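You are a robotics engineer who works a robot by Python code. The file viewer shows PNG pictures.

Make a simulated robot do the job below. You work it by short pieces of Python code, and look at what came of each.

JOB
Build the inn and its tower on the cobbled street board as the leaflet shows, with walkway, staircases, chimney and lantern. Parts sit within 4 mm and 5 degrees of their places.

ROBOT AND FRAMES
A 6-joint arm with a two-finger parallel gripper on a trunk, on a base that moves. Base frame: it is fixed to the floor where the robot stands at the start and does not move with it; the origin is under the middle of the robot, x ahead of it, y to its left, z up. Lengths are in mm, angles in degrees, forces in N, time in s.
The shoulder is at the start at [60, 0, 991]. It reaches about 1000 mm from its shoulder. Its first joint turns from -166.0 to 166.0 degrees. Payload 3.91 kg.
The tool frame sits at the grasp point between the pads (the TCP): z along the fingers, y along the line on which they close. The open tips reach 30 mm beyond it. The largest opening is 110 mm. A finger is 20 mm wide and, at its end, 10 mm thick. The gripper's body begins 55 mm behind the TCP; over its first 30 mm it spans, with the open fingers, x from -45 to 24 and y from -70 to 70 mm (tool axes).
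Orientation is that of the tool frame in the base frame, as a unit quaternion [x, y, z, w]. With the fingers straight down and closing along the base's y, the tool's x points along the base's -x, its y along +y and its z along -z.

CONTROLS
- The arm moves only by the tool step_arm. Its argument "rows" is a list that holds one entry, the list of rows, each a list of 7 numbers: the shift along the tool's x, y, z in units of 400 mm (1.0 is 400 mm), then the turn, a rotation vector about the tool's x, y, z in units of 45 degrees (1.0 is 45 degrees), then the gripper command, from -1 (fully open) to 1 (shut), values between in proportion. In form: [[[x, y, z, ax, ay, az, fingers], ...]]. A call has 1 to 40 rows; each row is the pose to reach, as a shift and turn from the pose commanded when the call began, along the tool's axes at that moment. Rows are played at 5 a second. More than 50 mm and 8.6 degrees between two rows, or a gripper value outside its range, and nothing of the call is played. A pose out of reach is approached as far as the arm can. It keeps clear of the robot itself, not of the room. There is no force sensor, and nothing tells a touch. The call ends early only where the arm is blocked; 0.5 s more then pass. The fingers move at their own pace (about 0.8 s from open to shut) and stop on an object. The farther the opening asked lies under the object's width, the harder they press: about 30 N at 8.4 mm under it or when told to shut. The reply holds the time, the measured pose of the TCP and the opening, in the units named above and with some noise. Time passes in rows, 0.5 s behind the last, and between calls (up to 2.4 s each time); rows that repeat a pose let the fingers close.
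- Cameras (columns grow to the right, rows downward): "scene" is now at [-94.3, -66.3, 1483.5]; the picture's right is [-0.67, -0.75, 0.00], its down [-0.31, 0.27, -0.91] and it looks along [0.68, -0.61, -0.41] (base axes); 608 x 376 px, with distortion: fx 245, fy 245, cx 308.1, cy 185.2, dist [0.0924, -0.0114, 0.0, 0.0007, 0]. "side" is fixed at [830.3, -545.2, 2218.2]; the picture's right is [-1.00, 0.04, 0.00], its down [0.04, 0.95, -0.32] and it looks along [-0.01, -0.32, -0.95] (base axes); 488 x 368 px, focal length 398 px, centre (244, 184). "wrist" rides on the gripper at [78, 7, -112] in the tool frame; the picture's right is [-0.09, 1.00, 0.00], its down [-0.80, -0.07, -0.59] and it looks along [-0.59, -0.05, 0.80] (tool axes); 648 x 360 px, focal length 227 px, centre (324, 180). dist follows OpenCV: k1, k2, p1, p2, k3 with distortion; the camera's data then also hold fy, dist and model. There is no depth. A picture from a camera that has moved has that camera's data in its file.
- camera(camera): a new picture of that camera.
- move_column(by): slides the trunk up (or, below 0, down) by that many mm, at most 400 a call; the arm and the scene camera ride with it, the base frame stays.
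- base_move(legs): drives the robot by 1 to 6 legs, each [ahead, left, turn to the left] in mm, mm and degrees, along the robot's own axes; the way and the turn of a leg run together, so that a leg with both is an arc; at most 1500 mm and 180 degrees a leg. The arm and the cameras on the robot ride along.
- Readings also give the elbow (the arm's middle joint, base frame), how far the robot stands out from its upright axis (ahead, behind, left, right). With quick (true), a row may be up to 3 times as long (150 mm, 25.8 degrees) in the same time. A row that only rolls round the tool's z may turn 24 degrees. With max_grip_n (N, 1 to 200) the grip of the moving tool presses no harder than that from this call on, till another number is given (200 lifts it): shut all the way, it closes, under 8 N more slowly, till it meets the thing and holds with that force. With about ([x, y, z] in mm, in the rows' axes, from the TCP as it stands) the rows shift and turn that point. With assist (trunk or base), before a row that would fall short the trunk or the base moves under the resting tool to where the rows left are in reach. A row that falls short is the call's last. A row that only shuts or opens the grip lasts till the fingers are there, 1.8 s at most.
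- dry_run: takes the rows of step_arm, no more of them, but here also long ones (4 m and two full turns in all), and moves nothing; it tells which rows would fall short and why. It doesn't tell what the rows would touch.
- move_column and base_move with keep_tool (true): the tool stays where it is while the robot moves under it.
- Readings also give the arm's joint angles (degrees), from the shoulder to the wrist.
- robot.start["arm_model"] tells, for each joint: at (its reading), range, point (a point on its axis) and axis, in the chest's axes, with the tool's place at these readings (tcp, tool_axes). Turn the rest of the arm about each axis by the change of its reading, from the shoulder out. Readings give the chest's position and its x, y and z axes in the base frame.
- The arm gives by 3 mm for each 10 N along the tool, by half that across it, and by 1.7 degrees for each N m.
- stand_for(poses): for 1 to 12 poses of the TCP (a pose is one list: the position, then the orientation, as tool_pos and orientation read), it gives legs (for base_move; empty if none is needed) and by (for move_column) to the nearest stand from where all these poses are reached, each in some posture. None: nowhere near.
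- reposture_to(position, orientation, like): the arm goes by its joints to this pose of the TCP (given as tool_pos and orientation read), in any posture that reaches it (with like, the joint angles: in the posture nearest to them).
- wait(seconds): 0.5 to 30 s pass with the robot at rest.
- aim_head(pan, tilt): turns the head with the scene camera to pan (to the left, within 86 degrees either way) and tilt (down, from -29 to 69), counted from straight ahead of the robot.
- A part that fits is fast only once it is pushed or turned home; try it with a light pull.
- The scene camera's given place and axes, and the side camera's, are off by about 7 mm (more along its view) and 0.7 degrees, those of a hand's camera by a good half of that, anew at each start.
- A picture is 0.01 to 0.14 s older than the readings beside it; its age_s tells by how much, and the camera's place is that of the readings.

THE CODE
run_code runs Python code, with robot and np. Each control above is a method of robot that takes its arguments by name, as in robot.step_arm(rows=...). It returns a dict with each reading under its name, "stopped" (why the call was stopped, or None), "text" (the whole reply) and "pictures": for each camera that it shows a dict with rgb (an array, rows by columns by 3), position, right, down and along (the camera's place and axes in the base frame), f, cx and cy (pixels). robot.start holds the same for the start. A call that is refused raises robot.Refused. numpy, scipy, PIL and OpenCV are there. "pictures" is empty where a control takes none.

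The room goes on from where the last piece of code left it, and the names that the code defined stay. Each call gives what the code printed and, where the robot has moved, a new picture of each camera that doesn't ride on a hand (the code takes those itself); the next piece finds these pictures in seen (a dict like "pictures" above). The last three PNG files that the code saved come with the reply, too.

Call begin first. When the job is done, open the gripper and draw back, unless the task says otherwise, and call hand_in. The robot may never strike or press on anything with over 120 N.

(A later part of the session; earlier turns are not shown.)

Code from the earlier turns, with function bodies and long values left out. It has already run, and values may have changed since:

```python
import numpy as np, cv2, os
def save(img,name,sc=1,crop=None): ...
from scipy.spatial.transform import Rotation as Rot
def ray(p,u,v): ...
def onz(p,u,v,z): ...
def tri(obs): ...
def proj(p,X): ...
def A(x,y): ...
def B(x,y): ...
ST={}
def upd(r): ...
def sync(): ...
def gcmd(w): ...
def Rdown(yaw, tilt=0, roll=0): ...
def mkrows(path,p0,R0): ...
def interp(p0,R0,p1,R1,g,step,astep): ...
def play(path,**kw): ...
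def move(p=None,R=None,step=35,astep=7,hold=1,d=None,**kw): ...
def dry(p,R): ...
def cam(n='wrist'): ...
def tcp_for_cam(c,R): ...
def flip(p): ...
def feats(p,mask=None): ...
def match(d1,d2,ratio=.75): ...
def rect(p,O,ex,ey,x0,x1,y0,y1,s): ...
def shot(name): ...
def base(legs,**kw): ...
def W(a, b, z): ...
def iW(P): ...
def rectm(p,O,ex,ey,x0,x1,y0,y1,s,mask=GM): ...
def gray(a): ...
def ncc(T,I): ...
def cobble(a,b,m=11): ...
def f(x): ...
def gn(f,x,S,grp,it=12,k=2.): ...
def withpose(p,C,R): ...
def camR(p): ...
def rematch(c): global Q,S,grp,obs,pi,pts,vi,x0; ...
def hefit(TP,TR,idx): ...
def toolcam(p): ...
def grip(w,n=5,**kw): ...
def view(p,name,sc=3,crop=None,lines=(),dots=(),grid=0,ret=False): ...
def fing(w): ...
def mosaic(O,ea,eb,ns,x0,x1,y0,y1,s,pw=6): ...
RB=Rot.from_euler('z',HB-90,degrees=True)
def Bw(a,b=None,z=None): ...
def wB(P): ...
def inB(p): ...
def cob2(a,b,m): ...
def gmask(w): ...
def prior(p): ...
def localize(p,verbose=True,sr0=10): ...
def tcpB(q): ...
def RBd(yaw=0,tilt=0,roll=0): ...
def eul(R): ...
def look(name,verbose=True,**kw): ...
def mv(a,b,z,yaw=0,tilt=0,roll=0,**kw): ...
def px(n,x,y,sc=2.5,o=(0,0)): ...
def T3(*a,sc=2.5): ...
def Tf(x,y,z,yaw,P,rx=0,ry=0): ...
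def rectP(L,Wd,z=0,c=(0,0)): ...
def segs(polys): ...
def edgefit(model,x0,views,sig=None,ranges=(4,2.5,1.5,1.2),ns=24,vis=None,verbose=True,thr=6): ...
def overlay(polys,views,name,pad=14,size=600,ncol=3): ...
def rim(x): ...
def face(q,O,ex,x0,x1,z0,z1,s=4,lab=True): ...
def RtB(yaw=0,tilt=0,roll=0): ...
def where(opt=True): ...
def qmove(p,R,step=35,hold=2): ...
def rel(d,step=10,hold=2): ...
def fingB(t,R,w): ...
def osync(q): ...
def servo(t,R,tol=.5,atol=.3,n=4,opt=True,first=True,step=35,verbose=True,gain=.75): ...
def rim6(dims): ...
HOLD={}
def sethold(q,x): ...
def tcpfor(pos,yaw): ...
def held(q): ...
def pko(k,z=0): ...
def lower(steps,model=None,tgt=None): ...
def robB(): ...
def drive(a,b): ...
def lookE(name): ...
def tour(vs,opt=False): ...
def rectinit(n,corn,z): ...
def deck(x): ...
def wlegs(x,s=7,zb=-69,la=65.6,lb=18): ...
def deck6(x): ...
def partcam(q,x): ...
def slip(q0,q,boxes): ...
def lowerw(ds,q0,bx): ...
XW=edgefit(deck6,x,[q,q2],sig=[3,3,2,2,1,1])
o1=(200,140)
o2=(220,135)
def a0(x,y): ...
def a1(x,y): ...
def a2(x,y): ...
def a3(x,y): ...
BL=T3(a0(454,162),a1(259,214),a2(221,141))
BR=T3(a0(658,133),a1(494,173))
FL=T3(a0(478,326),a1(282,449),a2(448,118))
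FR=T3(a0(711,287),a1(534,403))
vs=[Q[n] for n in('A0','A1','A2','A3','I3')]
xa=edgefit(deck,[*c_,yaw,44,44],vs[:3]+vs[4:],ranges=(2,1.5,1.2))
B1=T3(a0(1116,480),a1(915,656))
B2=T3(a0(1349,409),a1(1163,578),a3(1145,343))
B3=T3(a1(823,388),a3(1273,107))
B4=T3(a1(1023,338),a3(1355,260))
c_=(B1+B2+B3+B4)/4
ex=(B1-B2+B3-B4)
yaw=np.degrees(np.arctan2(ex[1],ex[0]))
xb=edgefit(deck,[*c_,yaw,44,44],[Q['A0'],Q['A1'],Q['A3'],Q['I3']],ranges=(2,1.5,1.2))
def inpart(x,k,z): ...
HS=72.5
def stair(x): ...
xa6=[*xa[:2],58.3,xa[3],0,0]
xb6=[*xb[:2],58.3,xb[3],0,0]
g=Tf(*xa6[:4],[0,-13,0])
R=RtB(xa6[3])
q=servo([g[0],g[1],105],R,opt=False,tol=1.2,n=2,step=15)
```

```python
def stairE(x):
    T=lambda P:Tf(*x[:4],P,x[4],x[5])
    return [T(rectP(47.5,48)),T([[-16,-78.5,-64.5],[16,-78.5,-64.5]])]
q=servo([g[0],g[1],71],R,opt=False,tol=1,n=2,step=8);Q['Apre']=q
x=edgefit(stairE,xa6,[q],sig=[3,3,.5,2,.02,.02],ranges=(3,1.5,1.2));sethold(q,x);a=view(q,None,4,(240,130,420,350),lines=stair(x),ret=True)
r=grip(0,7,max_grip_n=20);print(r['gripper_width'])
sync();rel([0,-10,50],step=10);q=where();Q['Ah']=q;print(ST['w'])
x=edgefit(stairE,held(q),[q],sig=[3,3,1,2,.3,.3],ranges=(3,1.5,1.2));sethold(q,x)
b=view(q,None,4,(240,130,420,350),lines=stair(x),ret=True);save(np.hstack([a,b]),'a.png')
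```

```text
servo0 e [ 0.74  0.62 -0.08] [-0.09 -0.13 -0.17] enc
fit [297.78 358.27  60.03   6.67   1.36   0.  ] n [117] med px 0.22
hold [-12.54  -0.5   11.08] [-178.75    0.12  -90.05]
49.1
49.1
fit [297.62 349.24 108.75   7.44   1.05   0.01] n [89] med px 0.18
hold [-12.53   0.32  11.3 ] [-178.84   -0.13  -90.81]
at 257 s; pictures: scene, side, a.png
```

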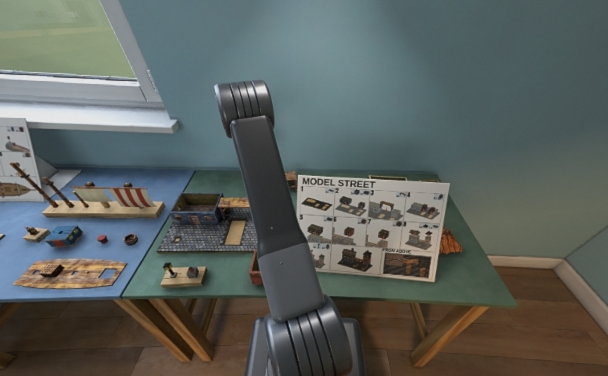

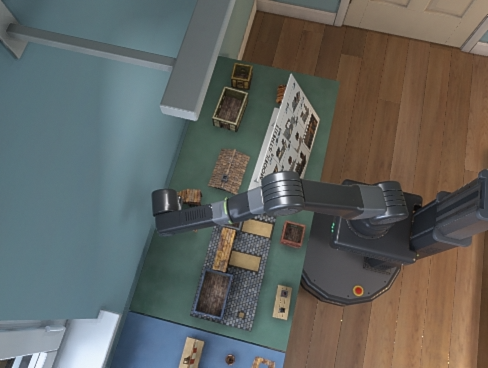

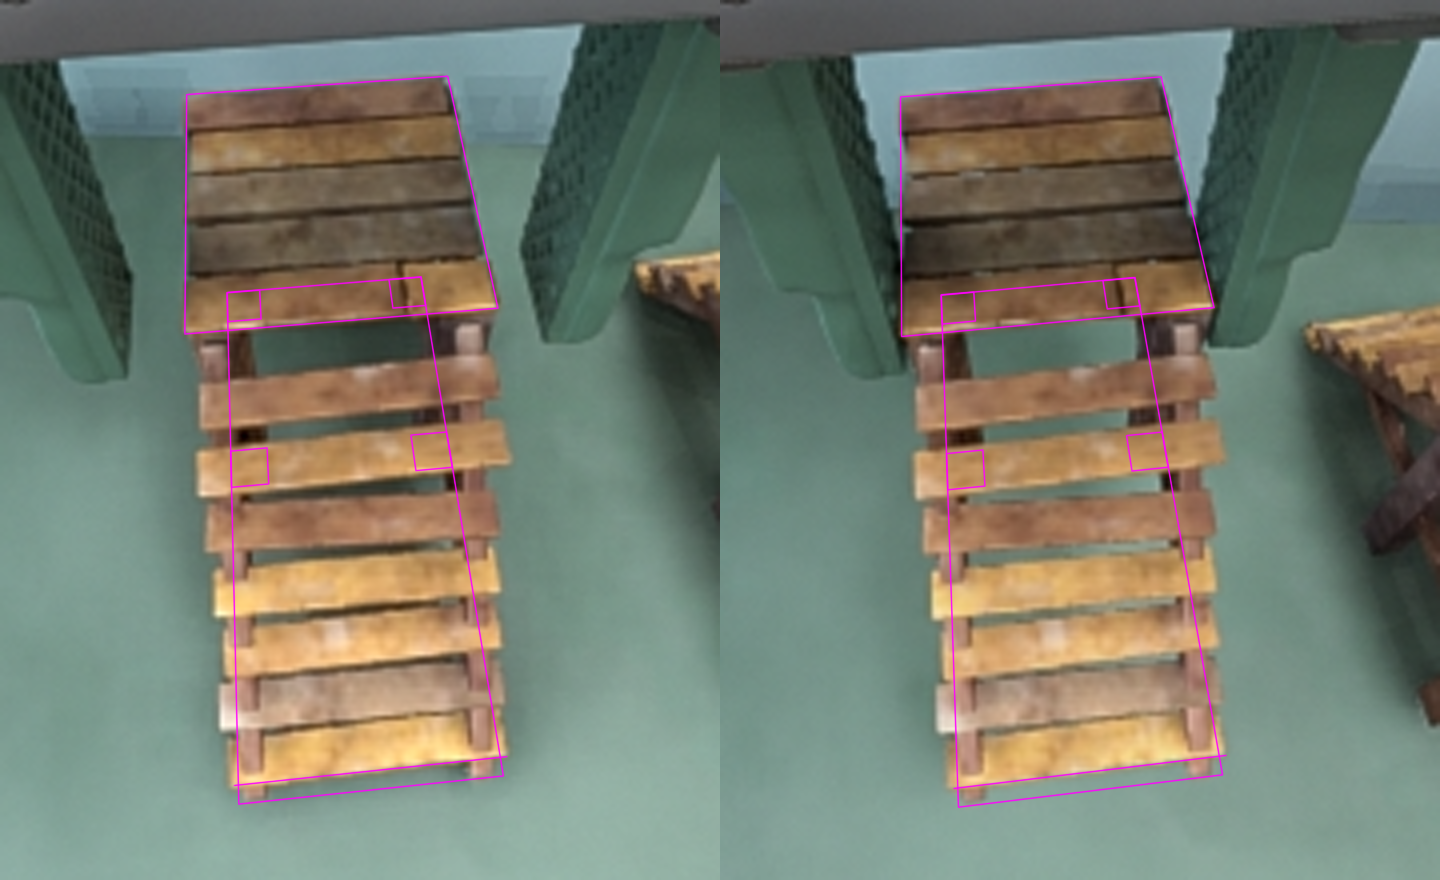

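```python
def fitsub(model,x0,free,views,sig=3,**kw):
    x0=np.array(x0,float);free=list(free)
    def full(y):x=x0.copy();x[free]=y;return x
    y=edgefit(lambda y:model(full(y)),x0[free],views,sig=np.full(len(free),sig),**kw);return full(y)
def stairE(x):
    T=lambda P:Tf(*x[:4],P,x[4],x[5]);return [T(rectP(47.5,48))]
qp=Q['Apre'];x=fitsub(stairE,[297.8,359,58.5,6.4,0,0],[0,1,3],[qp],ranges=(3,1.5,1.2));sethold(qp,x)
pc=partcam(qp,x);print('pre feet',[onz(pc,(u+.5)/4-.5+240,(v+.5)/4-.5+130,-72.5)[:2] for u,v in[(255,799),(481,778)]])
x=fitsub(stairE,held(q),[0,1,3],[q],ranges=(3,1.5,1.2));sethold(q,x)
pc=partcam(q,x);ft=np.array([onz(pc,(u-720+.5)/4-.5+240,(v+.5)/4-.5+130,-72.5)[:2] for u,v in[(972,801),(1200,777)]]);print('feet',ft)
view(q,'a.png',4,(240,130,420,350),lines=stair(x))
```

```text
fit [298.01 358.81   5.82] n [70] med px 0.2
hold [-13.05  -0.79  12.6 ] [179.9    0.13 -89.19]
pre feet [array([-20.07, -79.67]), array([ 20.82, -79.53])]
fit [297.72 349.73   6.55] n [50] med px 0.26
hold [-13.01   0.16  12.6 ] [179.9    0.13 -89.93]
feet [[-20.68 -79.62]
 [ 20.6  -79.58]]
at 257 s; pictures: a.png
```

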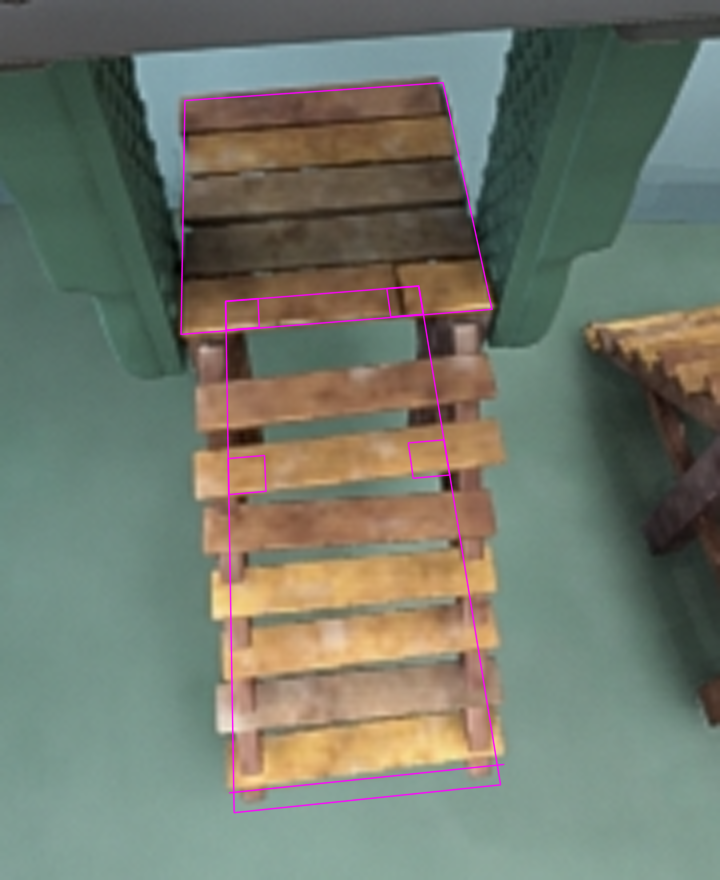

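```python
sync();t,R=tcpfor([300,330,180],0);qmove(Bw(t),RB*R,step=20)
t,R=tcpfor([350,84,180],0);qmove(Bw(t),RB*R,step=25)
q=servo(*tcpfor([358.7,86,150],0),step=12,n=2,tol=.8)
q=servo(*tcpfor([358.7,88,95],0),step=10,n=1,tol=.8)
q=servo(*tcpfor([358.75,88.95,76],0),step=6,n=6,tol=.45,atol=.3);print(held(q))
view(q,'a.png',4,(200,130,460,360),lines=stair(held(q))+[(pko('s2'),(255,255,0))])
```

```text
servo0 e [ 0.21  0.4  -1.79] [-0.12 -0.    0.17] opt
  servo1 e [-0.55  0.65 -0.67] [-0.15 -0.02  0.18] opt
  servo0 e [0.33 0.24 1.44] [-0.07 -0.03 -0.32] opt
  servo1 e [-0.24  0.73 -0.28] [-0.08 -0.03 -0.32] opt
  servo0 e [-0.83 -1.4   0.79] [-0.   -0.01  0.18] opt
  servo2 e [0.13 0.2  0.01] [-0.01 -0.    0.18] opt
[358.66  88.75  75.99  -0.18   0.01   0.  ]
at 268 s; pictures: scene, side, a.png
```

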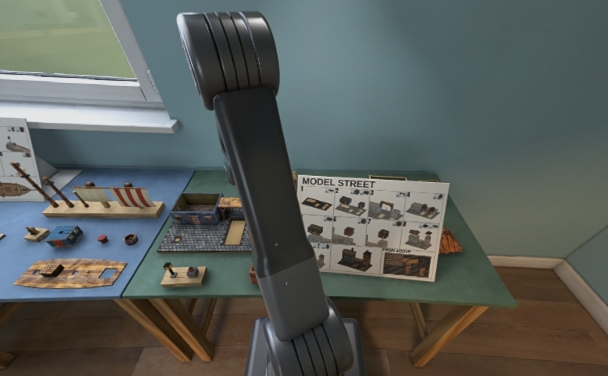

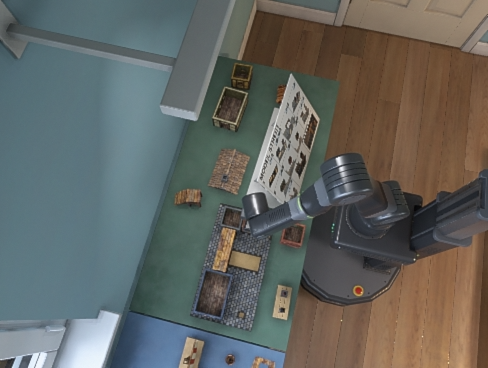

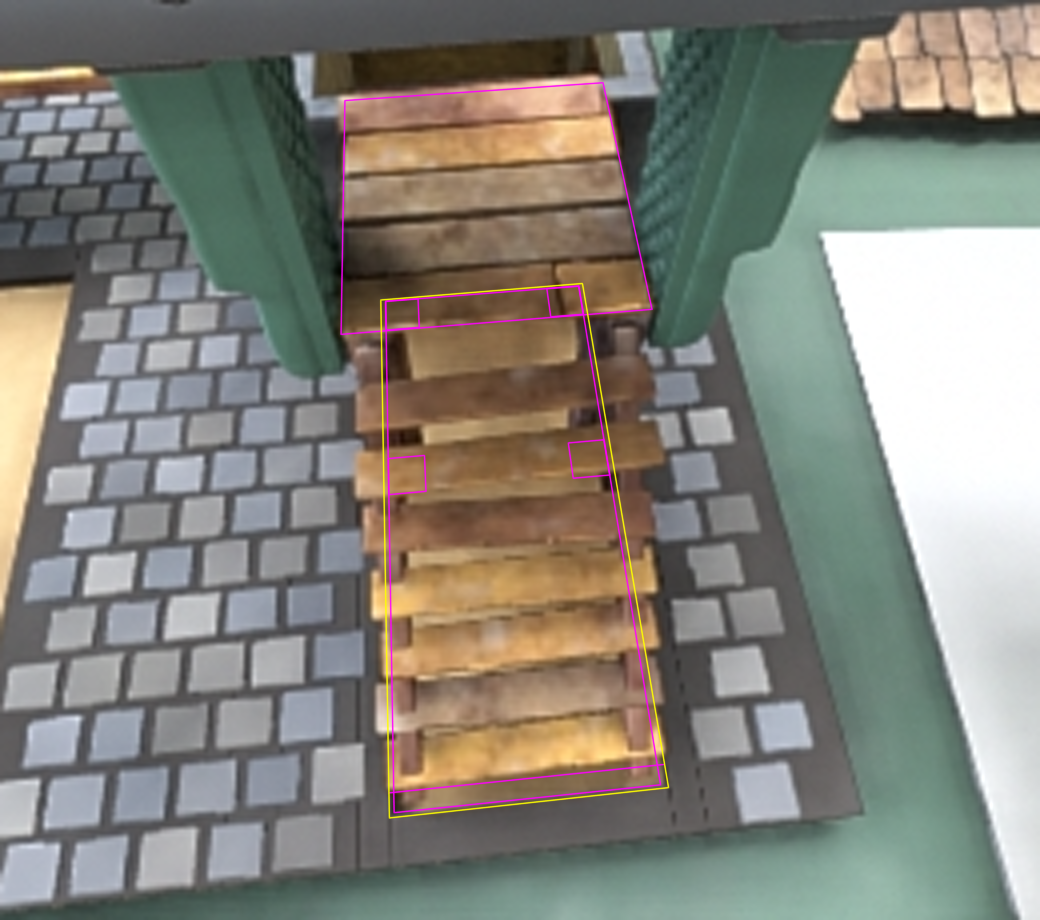

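```python
q0=q;bx=[(320,180,16),(325,250,16),(328,300,14)]
q=lowerw([4,2.5,1.5,1.2],q0,bx)
```

```text
cmd z 84.57 tcp z 85.85 held [358.23  89.63  73.27  -0.17  -0.     0.  ] slip [array([-0.01, -0.  ]), array([-0.09, -0.08]), array([-0.07, -0.08])]
cmd z 82.07 tcp z 83.65 held [358.05  89.48  71.07  -0.18   0.02  -0.  ] slip [array([0.01, 0.  ]), array([-0.03, -0.06]), array([-0.13, -0.07])]
cmd z 80.57 tcp z 81.78 held [358.57  89.25  69.21  -0.17   0.03   0.02] slip [array([-0.02, -0.01]), array([-0.21, -0.16]), array([-0.2 , -0.11])]
cmd z 79.37 tcp z 81.05 held [358.33  89.1   68.48  -0.18   0.03   0.03] slip [array([0.01, 0.  ]), array([-0.13, -0.16]), array([-0.23, -0.12])]
at 270 s; pictures: scene, side
```

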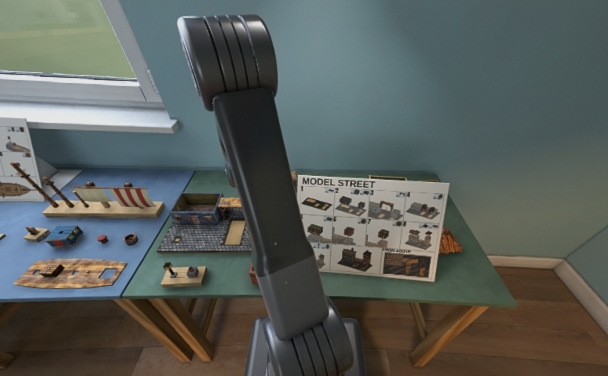

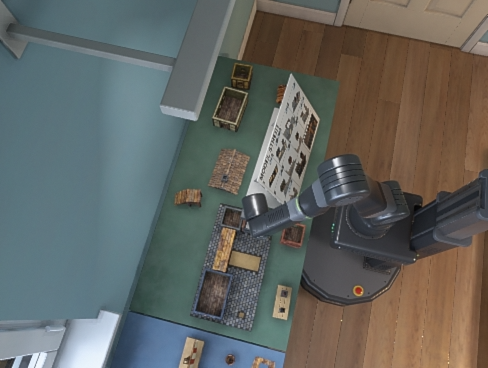

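```python
q=lowerw([1.2],q0,bx);h=held(q)
if h[2]<67.9:q=lowerw([1.0],q0,bx)
r=grip(68,6);rel([0,0,45],step=10)
q=look('Ap');osync(q);XA=fitsub(stairE,[358.7,89,68.5,0,0,0],[0,1,3],[q])
view(q,'a.png',4,(200,130,460,360),lines=stair(XA)+[(pko('s2'),(255,255,0))])
qmove(Bw(340,120,170),RBd(0));qmove(Bw(390,300,160),RBd(10.5))
g=Tf(*xb6[:4],[0,-13,0]);R=RtB(xb6[3]+180);print(g,eul(R))
q=servo([g[0],g[1],105],R,opt=False,tol=1.2,n=2,step=15)
view(q,'b.png',5,(230,130,430,330),lines=stair(xb6))
```

```text
cmd z 78.17 tcp z 80.22 held [358.48  89.44  67.64  -0.19   0.     0.03] slip [array([-0.01, -0.  ]), array([-0.18, -0.18]), array([-0.32, -0.11])]
cmd z 77.17 tcp z 80.14 held [358.56  89.26  67.61  -0.14   0.17   0.04] slip [array([-0.01,  0.  ]), array([-0.15, -0.18]), array([-0.28, -0.09])]
  loc n 436 px 0.054 shift [ 0.9   0.48  0.43  0.02 -0.07  0.  ]
Ap tcp [359.63  76.14 124.35] [-0.07 -0.24  0.13] w 68.1
fit [358.17  89.03  -0.36] n [91] med px 0.4
[404.72 327.65  58.3 ] [10.57 -0.    0.  ]
  servo0 e [0.2  2.02 1.42] [-0.11 -0.03 -0.07] enc
  servo2 e [ 0.8  -0.41  1.52] [-0.11 -0.03 -0.07] enc
at 280 s; pictures: scene, side, a.png, b.png
```

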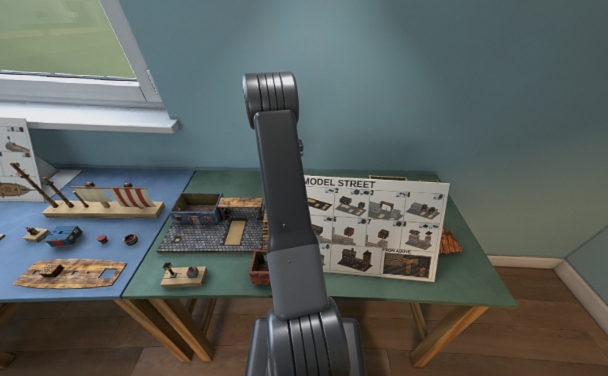

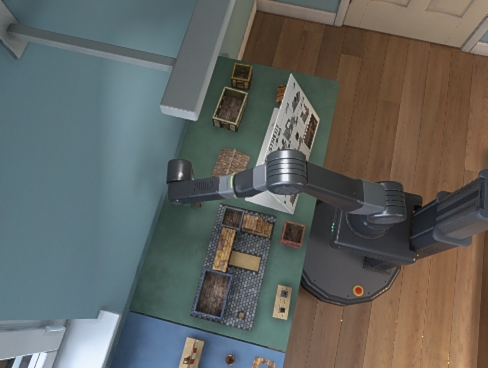

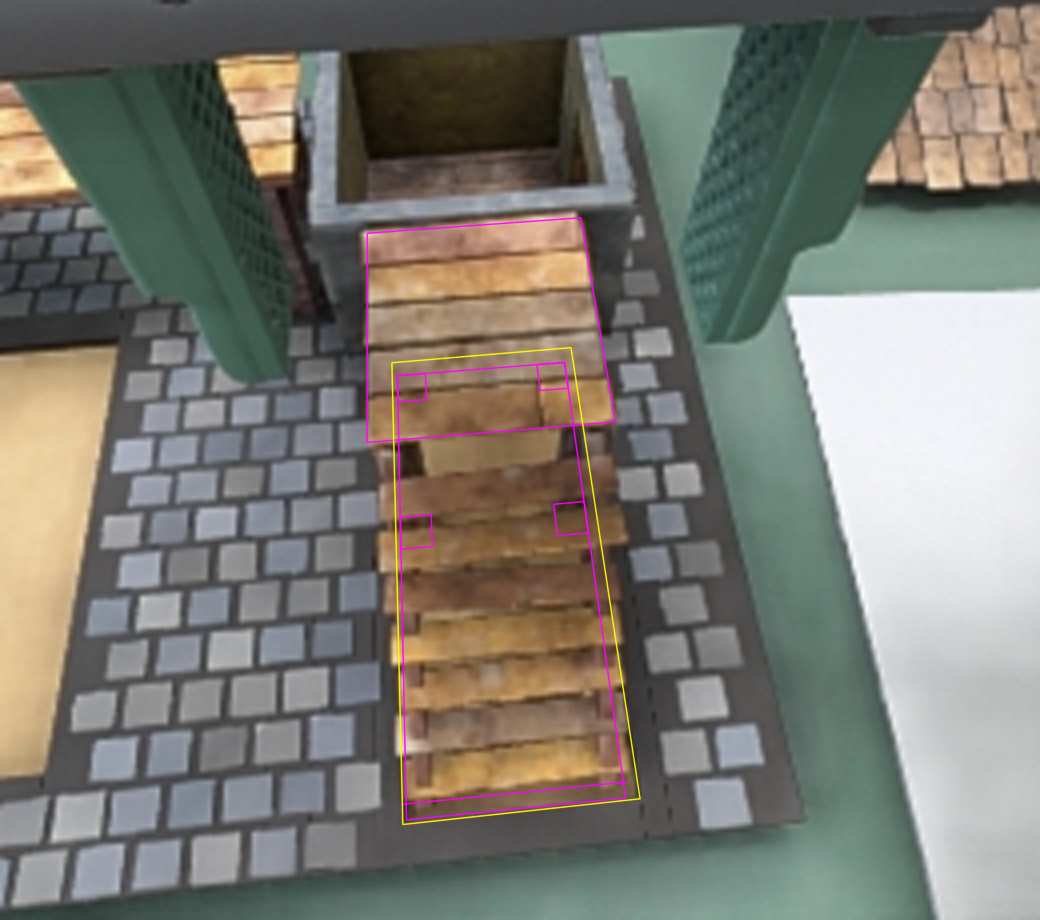

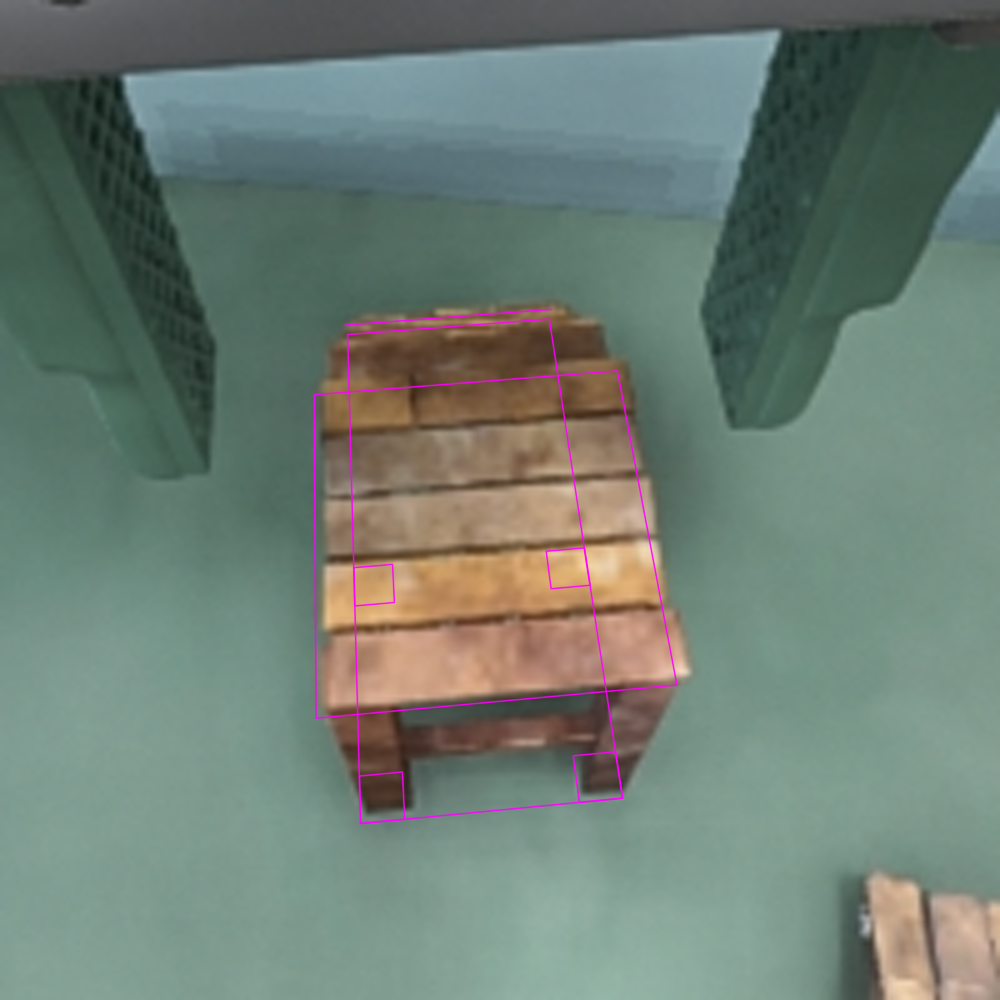

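```python
def stairEB(x):
    T=lambda P:Tf(*x[:4],P,x[4],x[5])
    return [T(rectP(47.5,48.5))]+[T([[s_*24,24,-12],[s_*24,24,-HS],[s_*16,24,-HS]]) for s_ in(-1,1)]
x=fitsub(stairEB,xb6,[0,1,3],[q],ranges=(4,2,1.2));g=Tf(*x[:4],[0,-13,0]);R=RtB(x[3]+180)
q=servo([g[0],g[1],71],R,opt=False,tol=1,n=2,step=8);Q['Bpre']=q
x=fitsub(stairEB,x,[0,1,3],[q],ranges=(3,1.5,1.2));sethold(q,x);a=view(q,None,5,(250,130,410,310),lines=stair(x),ret=True)
r=grip(0,7,max_grip_n=20);print(r['gripper_width'])
sync();rel([0,-10,50],step=10);q=where();Q['Bh']=q;print(ST['w'])
x=fitsub(stairEB,held(q),[0,1,3],[q],ranges=(3,1.5,1.2));sethold(q,x)
b=view(q,None,5,(250,130,410,310),lines=stair(x),ret=True);save(np.hstack([a,b]),'a.png')
```

```text
fit [ 408.14  316.46 -170.01] n [187] med px 0.22
  servo0 e [ 0.72  2.29 -2.48] [ 0.   -0.   -0.19] enc
  servo2 e [ 0.52 -1.72  0.02] [0.   0.   0.39] enc
fit [ 407.07  316.1  -169.9 ] n [173] med px 0.22
hold [14.96  0.8  12.68] [-180.     0.    89.5]
49.1
49.1
fit [ 408.08  304.32 -169.53] n [142] med px 0.2
hold [14.5   0.22 12.68] [-180.     -0.     89.71]
at 287 s; pictures: scene, side, a.png
```

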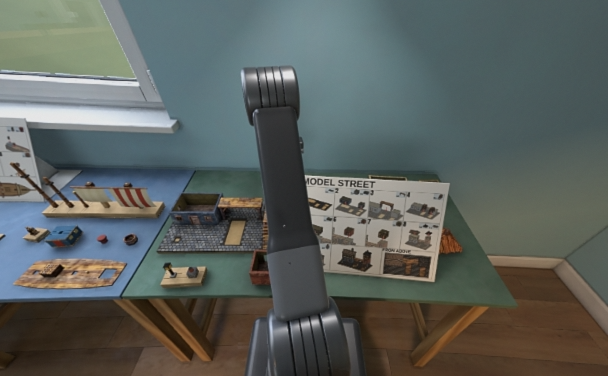

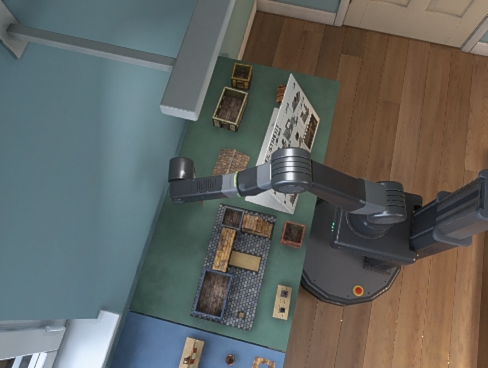

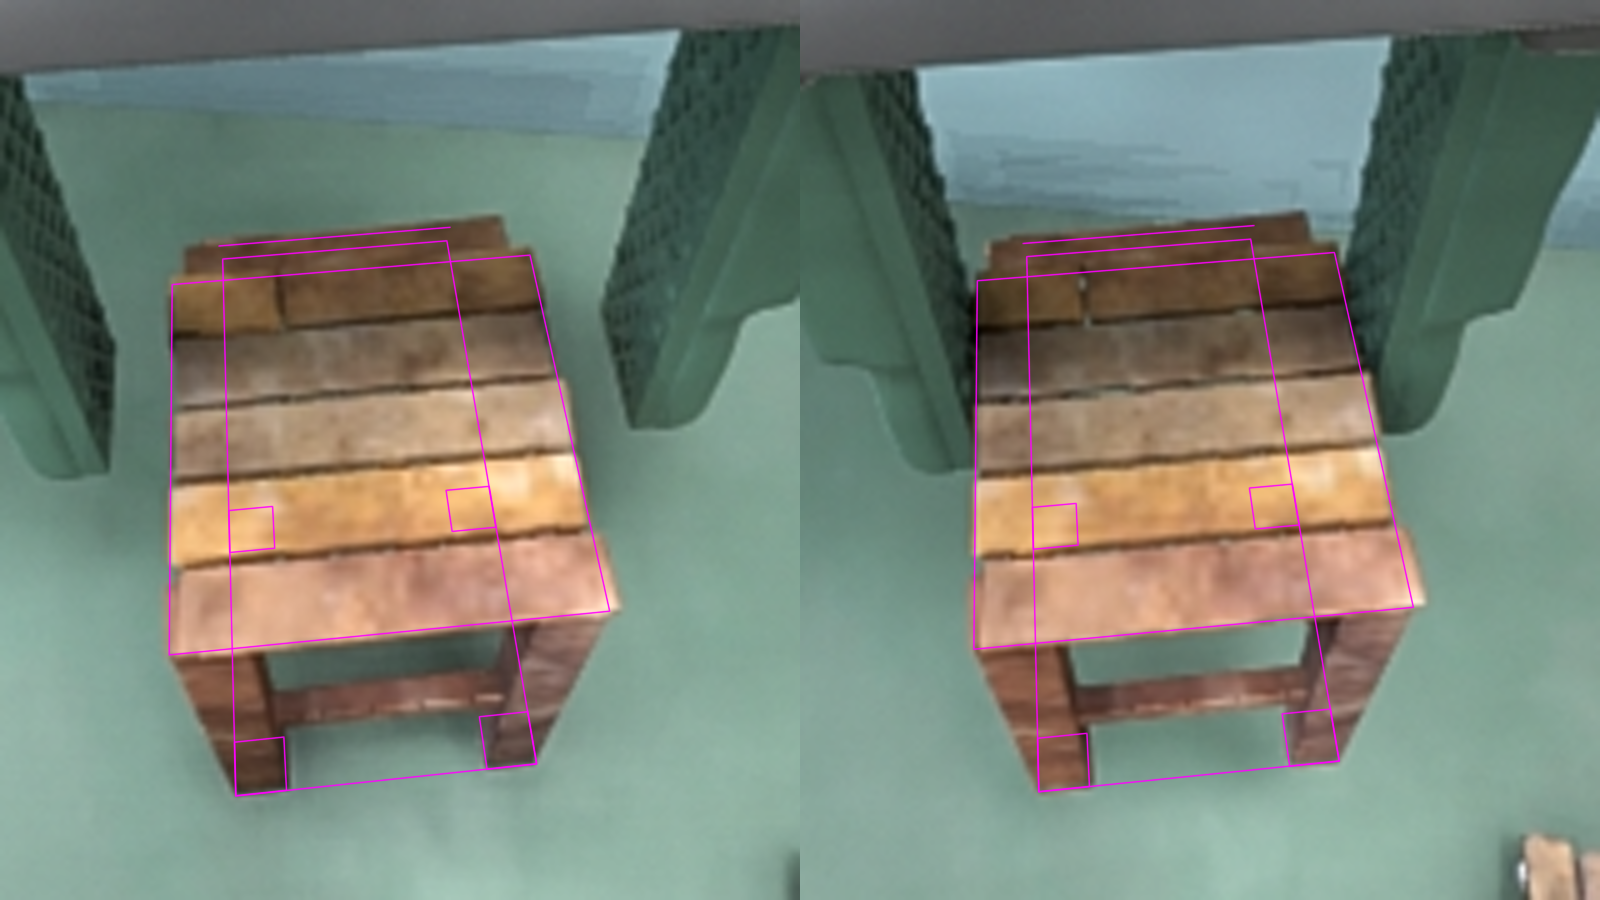

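```python
HOLD['R']=Rot.from_euler('xyz',[180,0,89.9],degrees=True)
sync();t,R=tcpfor([380,300,185],190);qmove(Bw(t),RB*R,step=20)
t,R=tcpfor([270,240,185],265);qmove(Bw(t),RB*R,step=20);print(eul(R),ST['r']['joint angles'])
t,R=tcpfor([229,102,185],0);print(dry(Bw(t),RB*R));qmove(Bw(t),RB*R,step=20);print(ST['r']['joint angles'])
q=servo(*tcpfor([228.85,102,150],0),step=12,n=2,tol=.8)
view(q,'a.png',2.5,lines=stair(held(q))+[(pko('s1'),(255,255,0))]+deck6(XW))
```

```text
[84.9 -0.   0. ] [-28.0, 46.8, 0.0, 61.3, 0.0, 71.8, -56.6]
every row is in reach
[-39.1, 32.6, 0.0, 86.4, 0.5, 60.9, -141.0]
  servo0 e [ 0.89 -2.42 -0.92] [-0.02 -0.32  0.28] opt
  servo2 e [ 0.73 -0.49  0.7 ] [-0.03  0.23 -0.22] opt
at 298 s; pictures: scene, side, a.png
```

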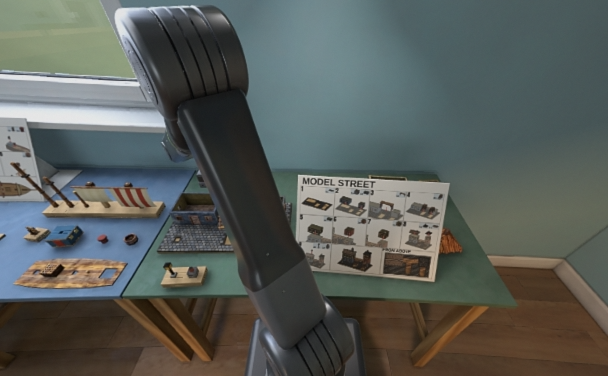

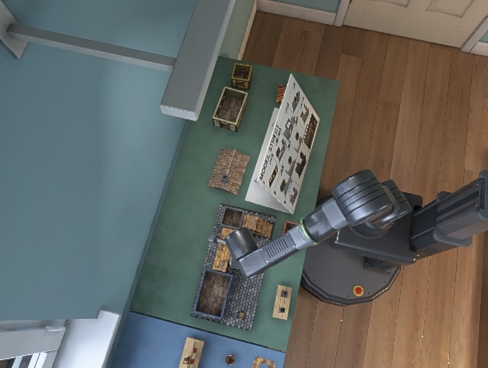

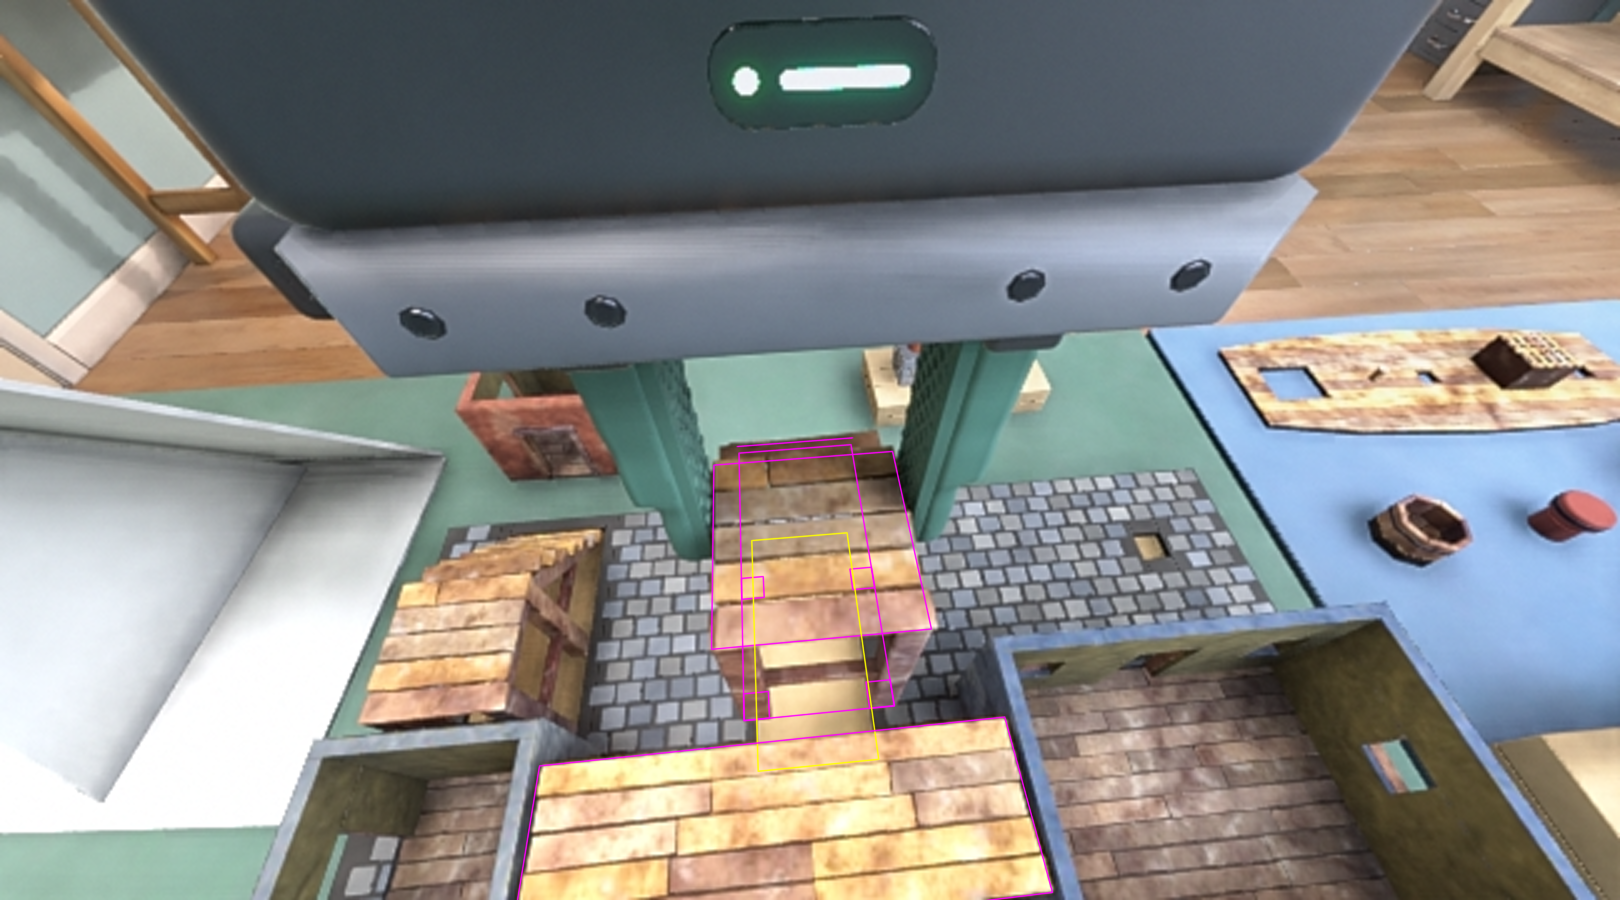

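```python
q=servo(*tcpfor([228.85,102,115],0),step=8,n=1,tol=.8)
q=servo(*tcpfor([228.85,103,79],0),step=8,n=1,tol=.8)
q=servo(*tcpfor([228.85,105.3,76],0),step=3,n=6,tol=.45,atol=.3);print(held(q))
x=fitsub(stairEB,held(q),[0,1,3],[q],ranges=(1.5,1.2))
view(q,'a.png',4,(200,130,460,360),lines=stair(held(q))+[(pko('s1'),(255,255,0))])
```

```text
servo0 e [-0.62 -0.33 -0.67] [0.13 0.02 0.12] opt
  servo0 e [-0.36  1.26  0.46] [0.17 0.07 0.1 ] opt
  servo1 e [-0.58  0.54 -1.02] [0.1  0.03 0.11] opt
  servo0 e [0.84 0.18 0.75] [-0.14 -0.2  -0.32] opt
  servo6 e [-0.05  0.3   0.44] [ 0.1   0.07 -0.32] opt
[228.84 104.98  75.54   0.32  -0.1   -0.07]
fit [228.48 104.42  -1.06] n [102] med px 0.18
at 307 s; pictures: scene, side, a.png
```

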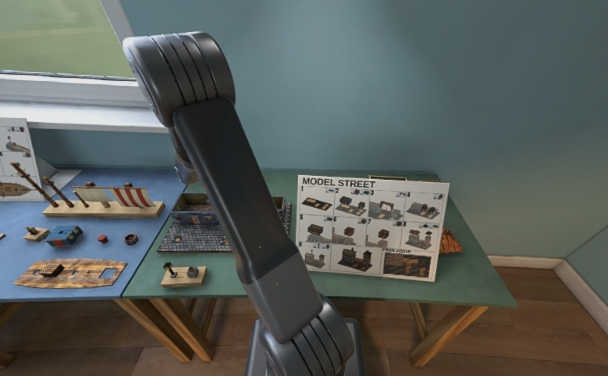

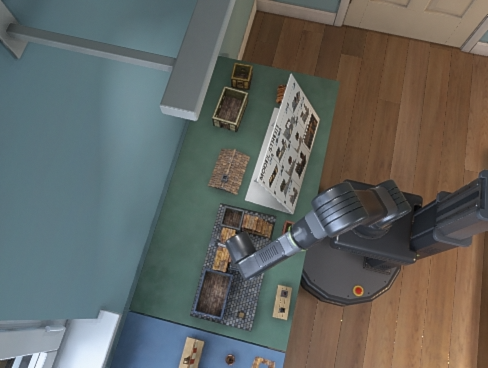

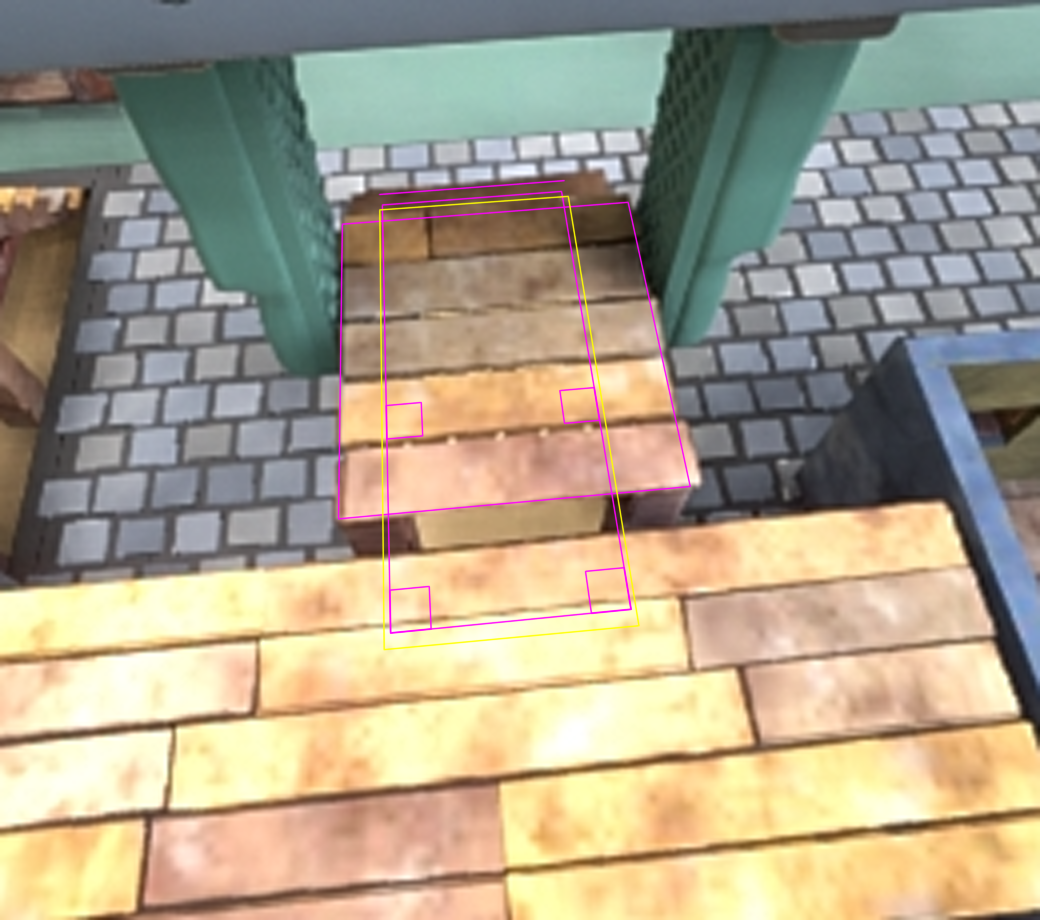

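```python
bx=[(318,200,14),(328,232,16)];print(slip(Q['Bh'],q,bx));q0=q
q=lowerw([(0,.4,-3.8),2.5,1.5,1.2],q0,bx)
```

```text
[array([-0.1 ,  0.02]), array([ 0.03, -0.12])]
cmd z 84.45 tcp z 84.71 held [227.96 105.79  72.     0.3   -0.12  -0.07] slip [array([0.02, 0.05]), array([0.03, 0.04])]
cmd z 81.95 tcp z 83.22 held [228.09 106.01  70.51   0.3   -0.09  -0.05] slip [array([0.01, 0.02]), array([0.05, 0.05])]
cmd z 80.45 tcp z 81.35 held [228.23 106.29  68.64   0.3   -0.12  -0.06] slip [array([0.02, 0.04]), array([0.05, 0.05])]
cmd z 79.25 tcp z 79.94 held [228.38 106.03  67.23   0.3   -0.11  -0.07] slip [array([0.01, 0.07]), array([0.02, 0.05])]
at 309 s; pictures: scene, side
```

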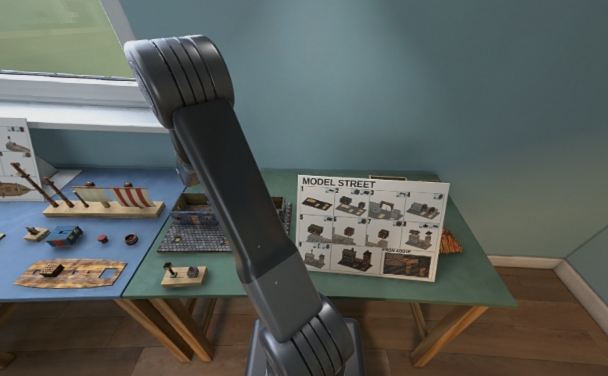

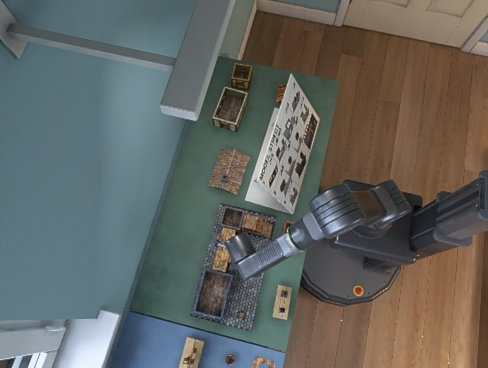

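```python
q=lowerw([1.0],q0,bx)
r=grip(68,6);rel([0,0,60],step=10)
q=look('Bp');osync(q)
qmove(Bw(250,90,160),RBd(90));grip(110,4);qmove(Bw(280,50,150),RBd(0,5));q=look('Bp2');osync(q)
XB=fitsub(stairE,[228.5,106,68.3,0,0,0],[0,1,3],[q,Q['Bp']]);XA=fitsub(stairE,XA,[0,1,3],[q,Q['Ap']])
view(q,'a.png',4,(150,130,520,360),lines=[stair(XB)[0],stair(XA)[0]]+[(pko('s1'),(255,255,0)),(pko('s2'),(255,255,0))])
```

```text
cmd z 78.25 tcp z 79.14 held [228.58 105.87  66.42   0.28  -0.18  -0.02] slip [array([0.02, 0.05]), array([0.04, 0.06])]
  loc n 313 px 0.054 shift [-0.38 -0.26 -0.5  -0.05  0.2   0.02]
Bp tcp [229.05  92.   139.77] [-179.82    0.25    0.06] w 68.2
  loc n 563 px 0.039 shift [ 1.57 -0.11  0.16 -0.07  0.15  0.05]
Bp2 tcp [280.34  48.95 148.11] [-0.51  5.28  0.01] w 109.9
fit [228.31 105.61   0.62] n [61, 77] med px 0.32
fit [358.12  89.11  -0.32] n [62, 92] med px 0.39
at 321 s; pictures: scene, side, a.png
```

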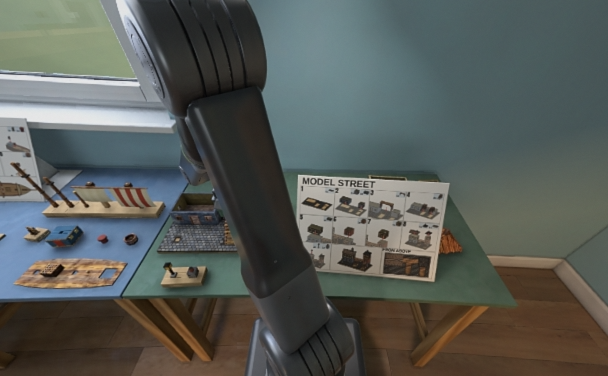

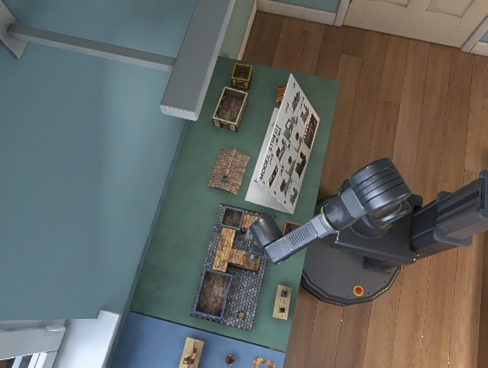

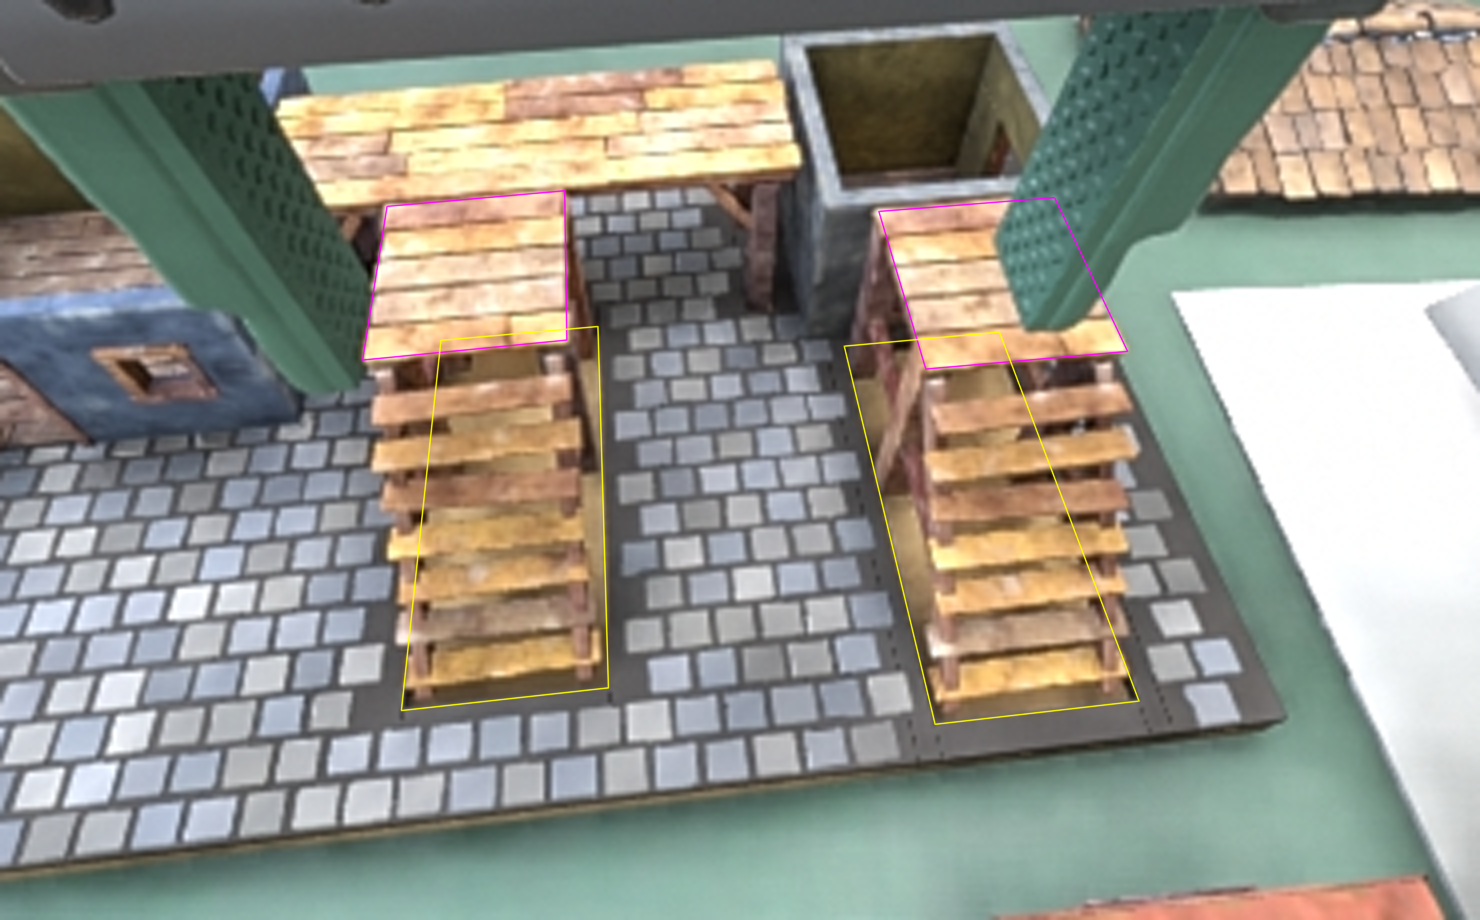

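```python
qmove(Bw(300,120,330),RBd(0));qmove(Bw(480,240,330),RBd(0))
drive(800,-390)
qmove(Bw(815,280,300),RBd(0))
tour([('U0',(815,280,190,0,0)),('U1',(890,290,160,70,0)),('U2',(800,290,150,-80,0)),('U3',(960,270,150,0,0))])
view(Q['U0'],'a.png',2.5,grid=20);view(Q['U2'],'b.png',2.5,grid=20);view(Q['U3'],'c.png',2.5,grid=20)
```

```text
base [219.8, -1153.0, -17.3] None [818.6, -1330.7, 1086.2]
robot in board frame [ 796.74 -387.23   -1.16] tcp [800.98 237.37 329.98]
U0 [816.39 279.1  191.68] [-5.2, 46.9, 0.0, 62.7, 0.1, 70.2, 4.4]
U1 [890.85 290.13 160.88] [1.8, 50.9, 0.0, 60.6, 0.3, 68.3, -72.5]
U2 [799.08 290.33 149.78] [-6.7, 50.9, 0.0, 62.6, 0.1, 66.5, 86.1]
U3 [958.72 267.51 147.58] [8.4, 51.0, 0.0, 62.7, 0.3, 66.0, -9.6]
at 341 s; pictures: scene, side, a.png, b.png, c.png
```

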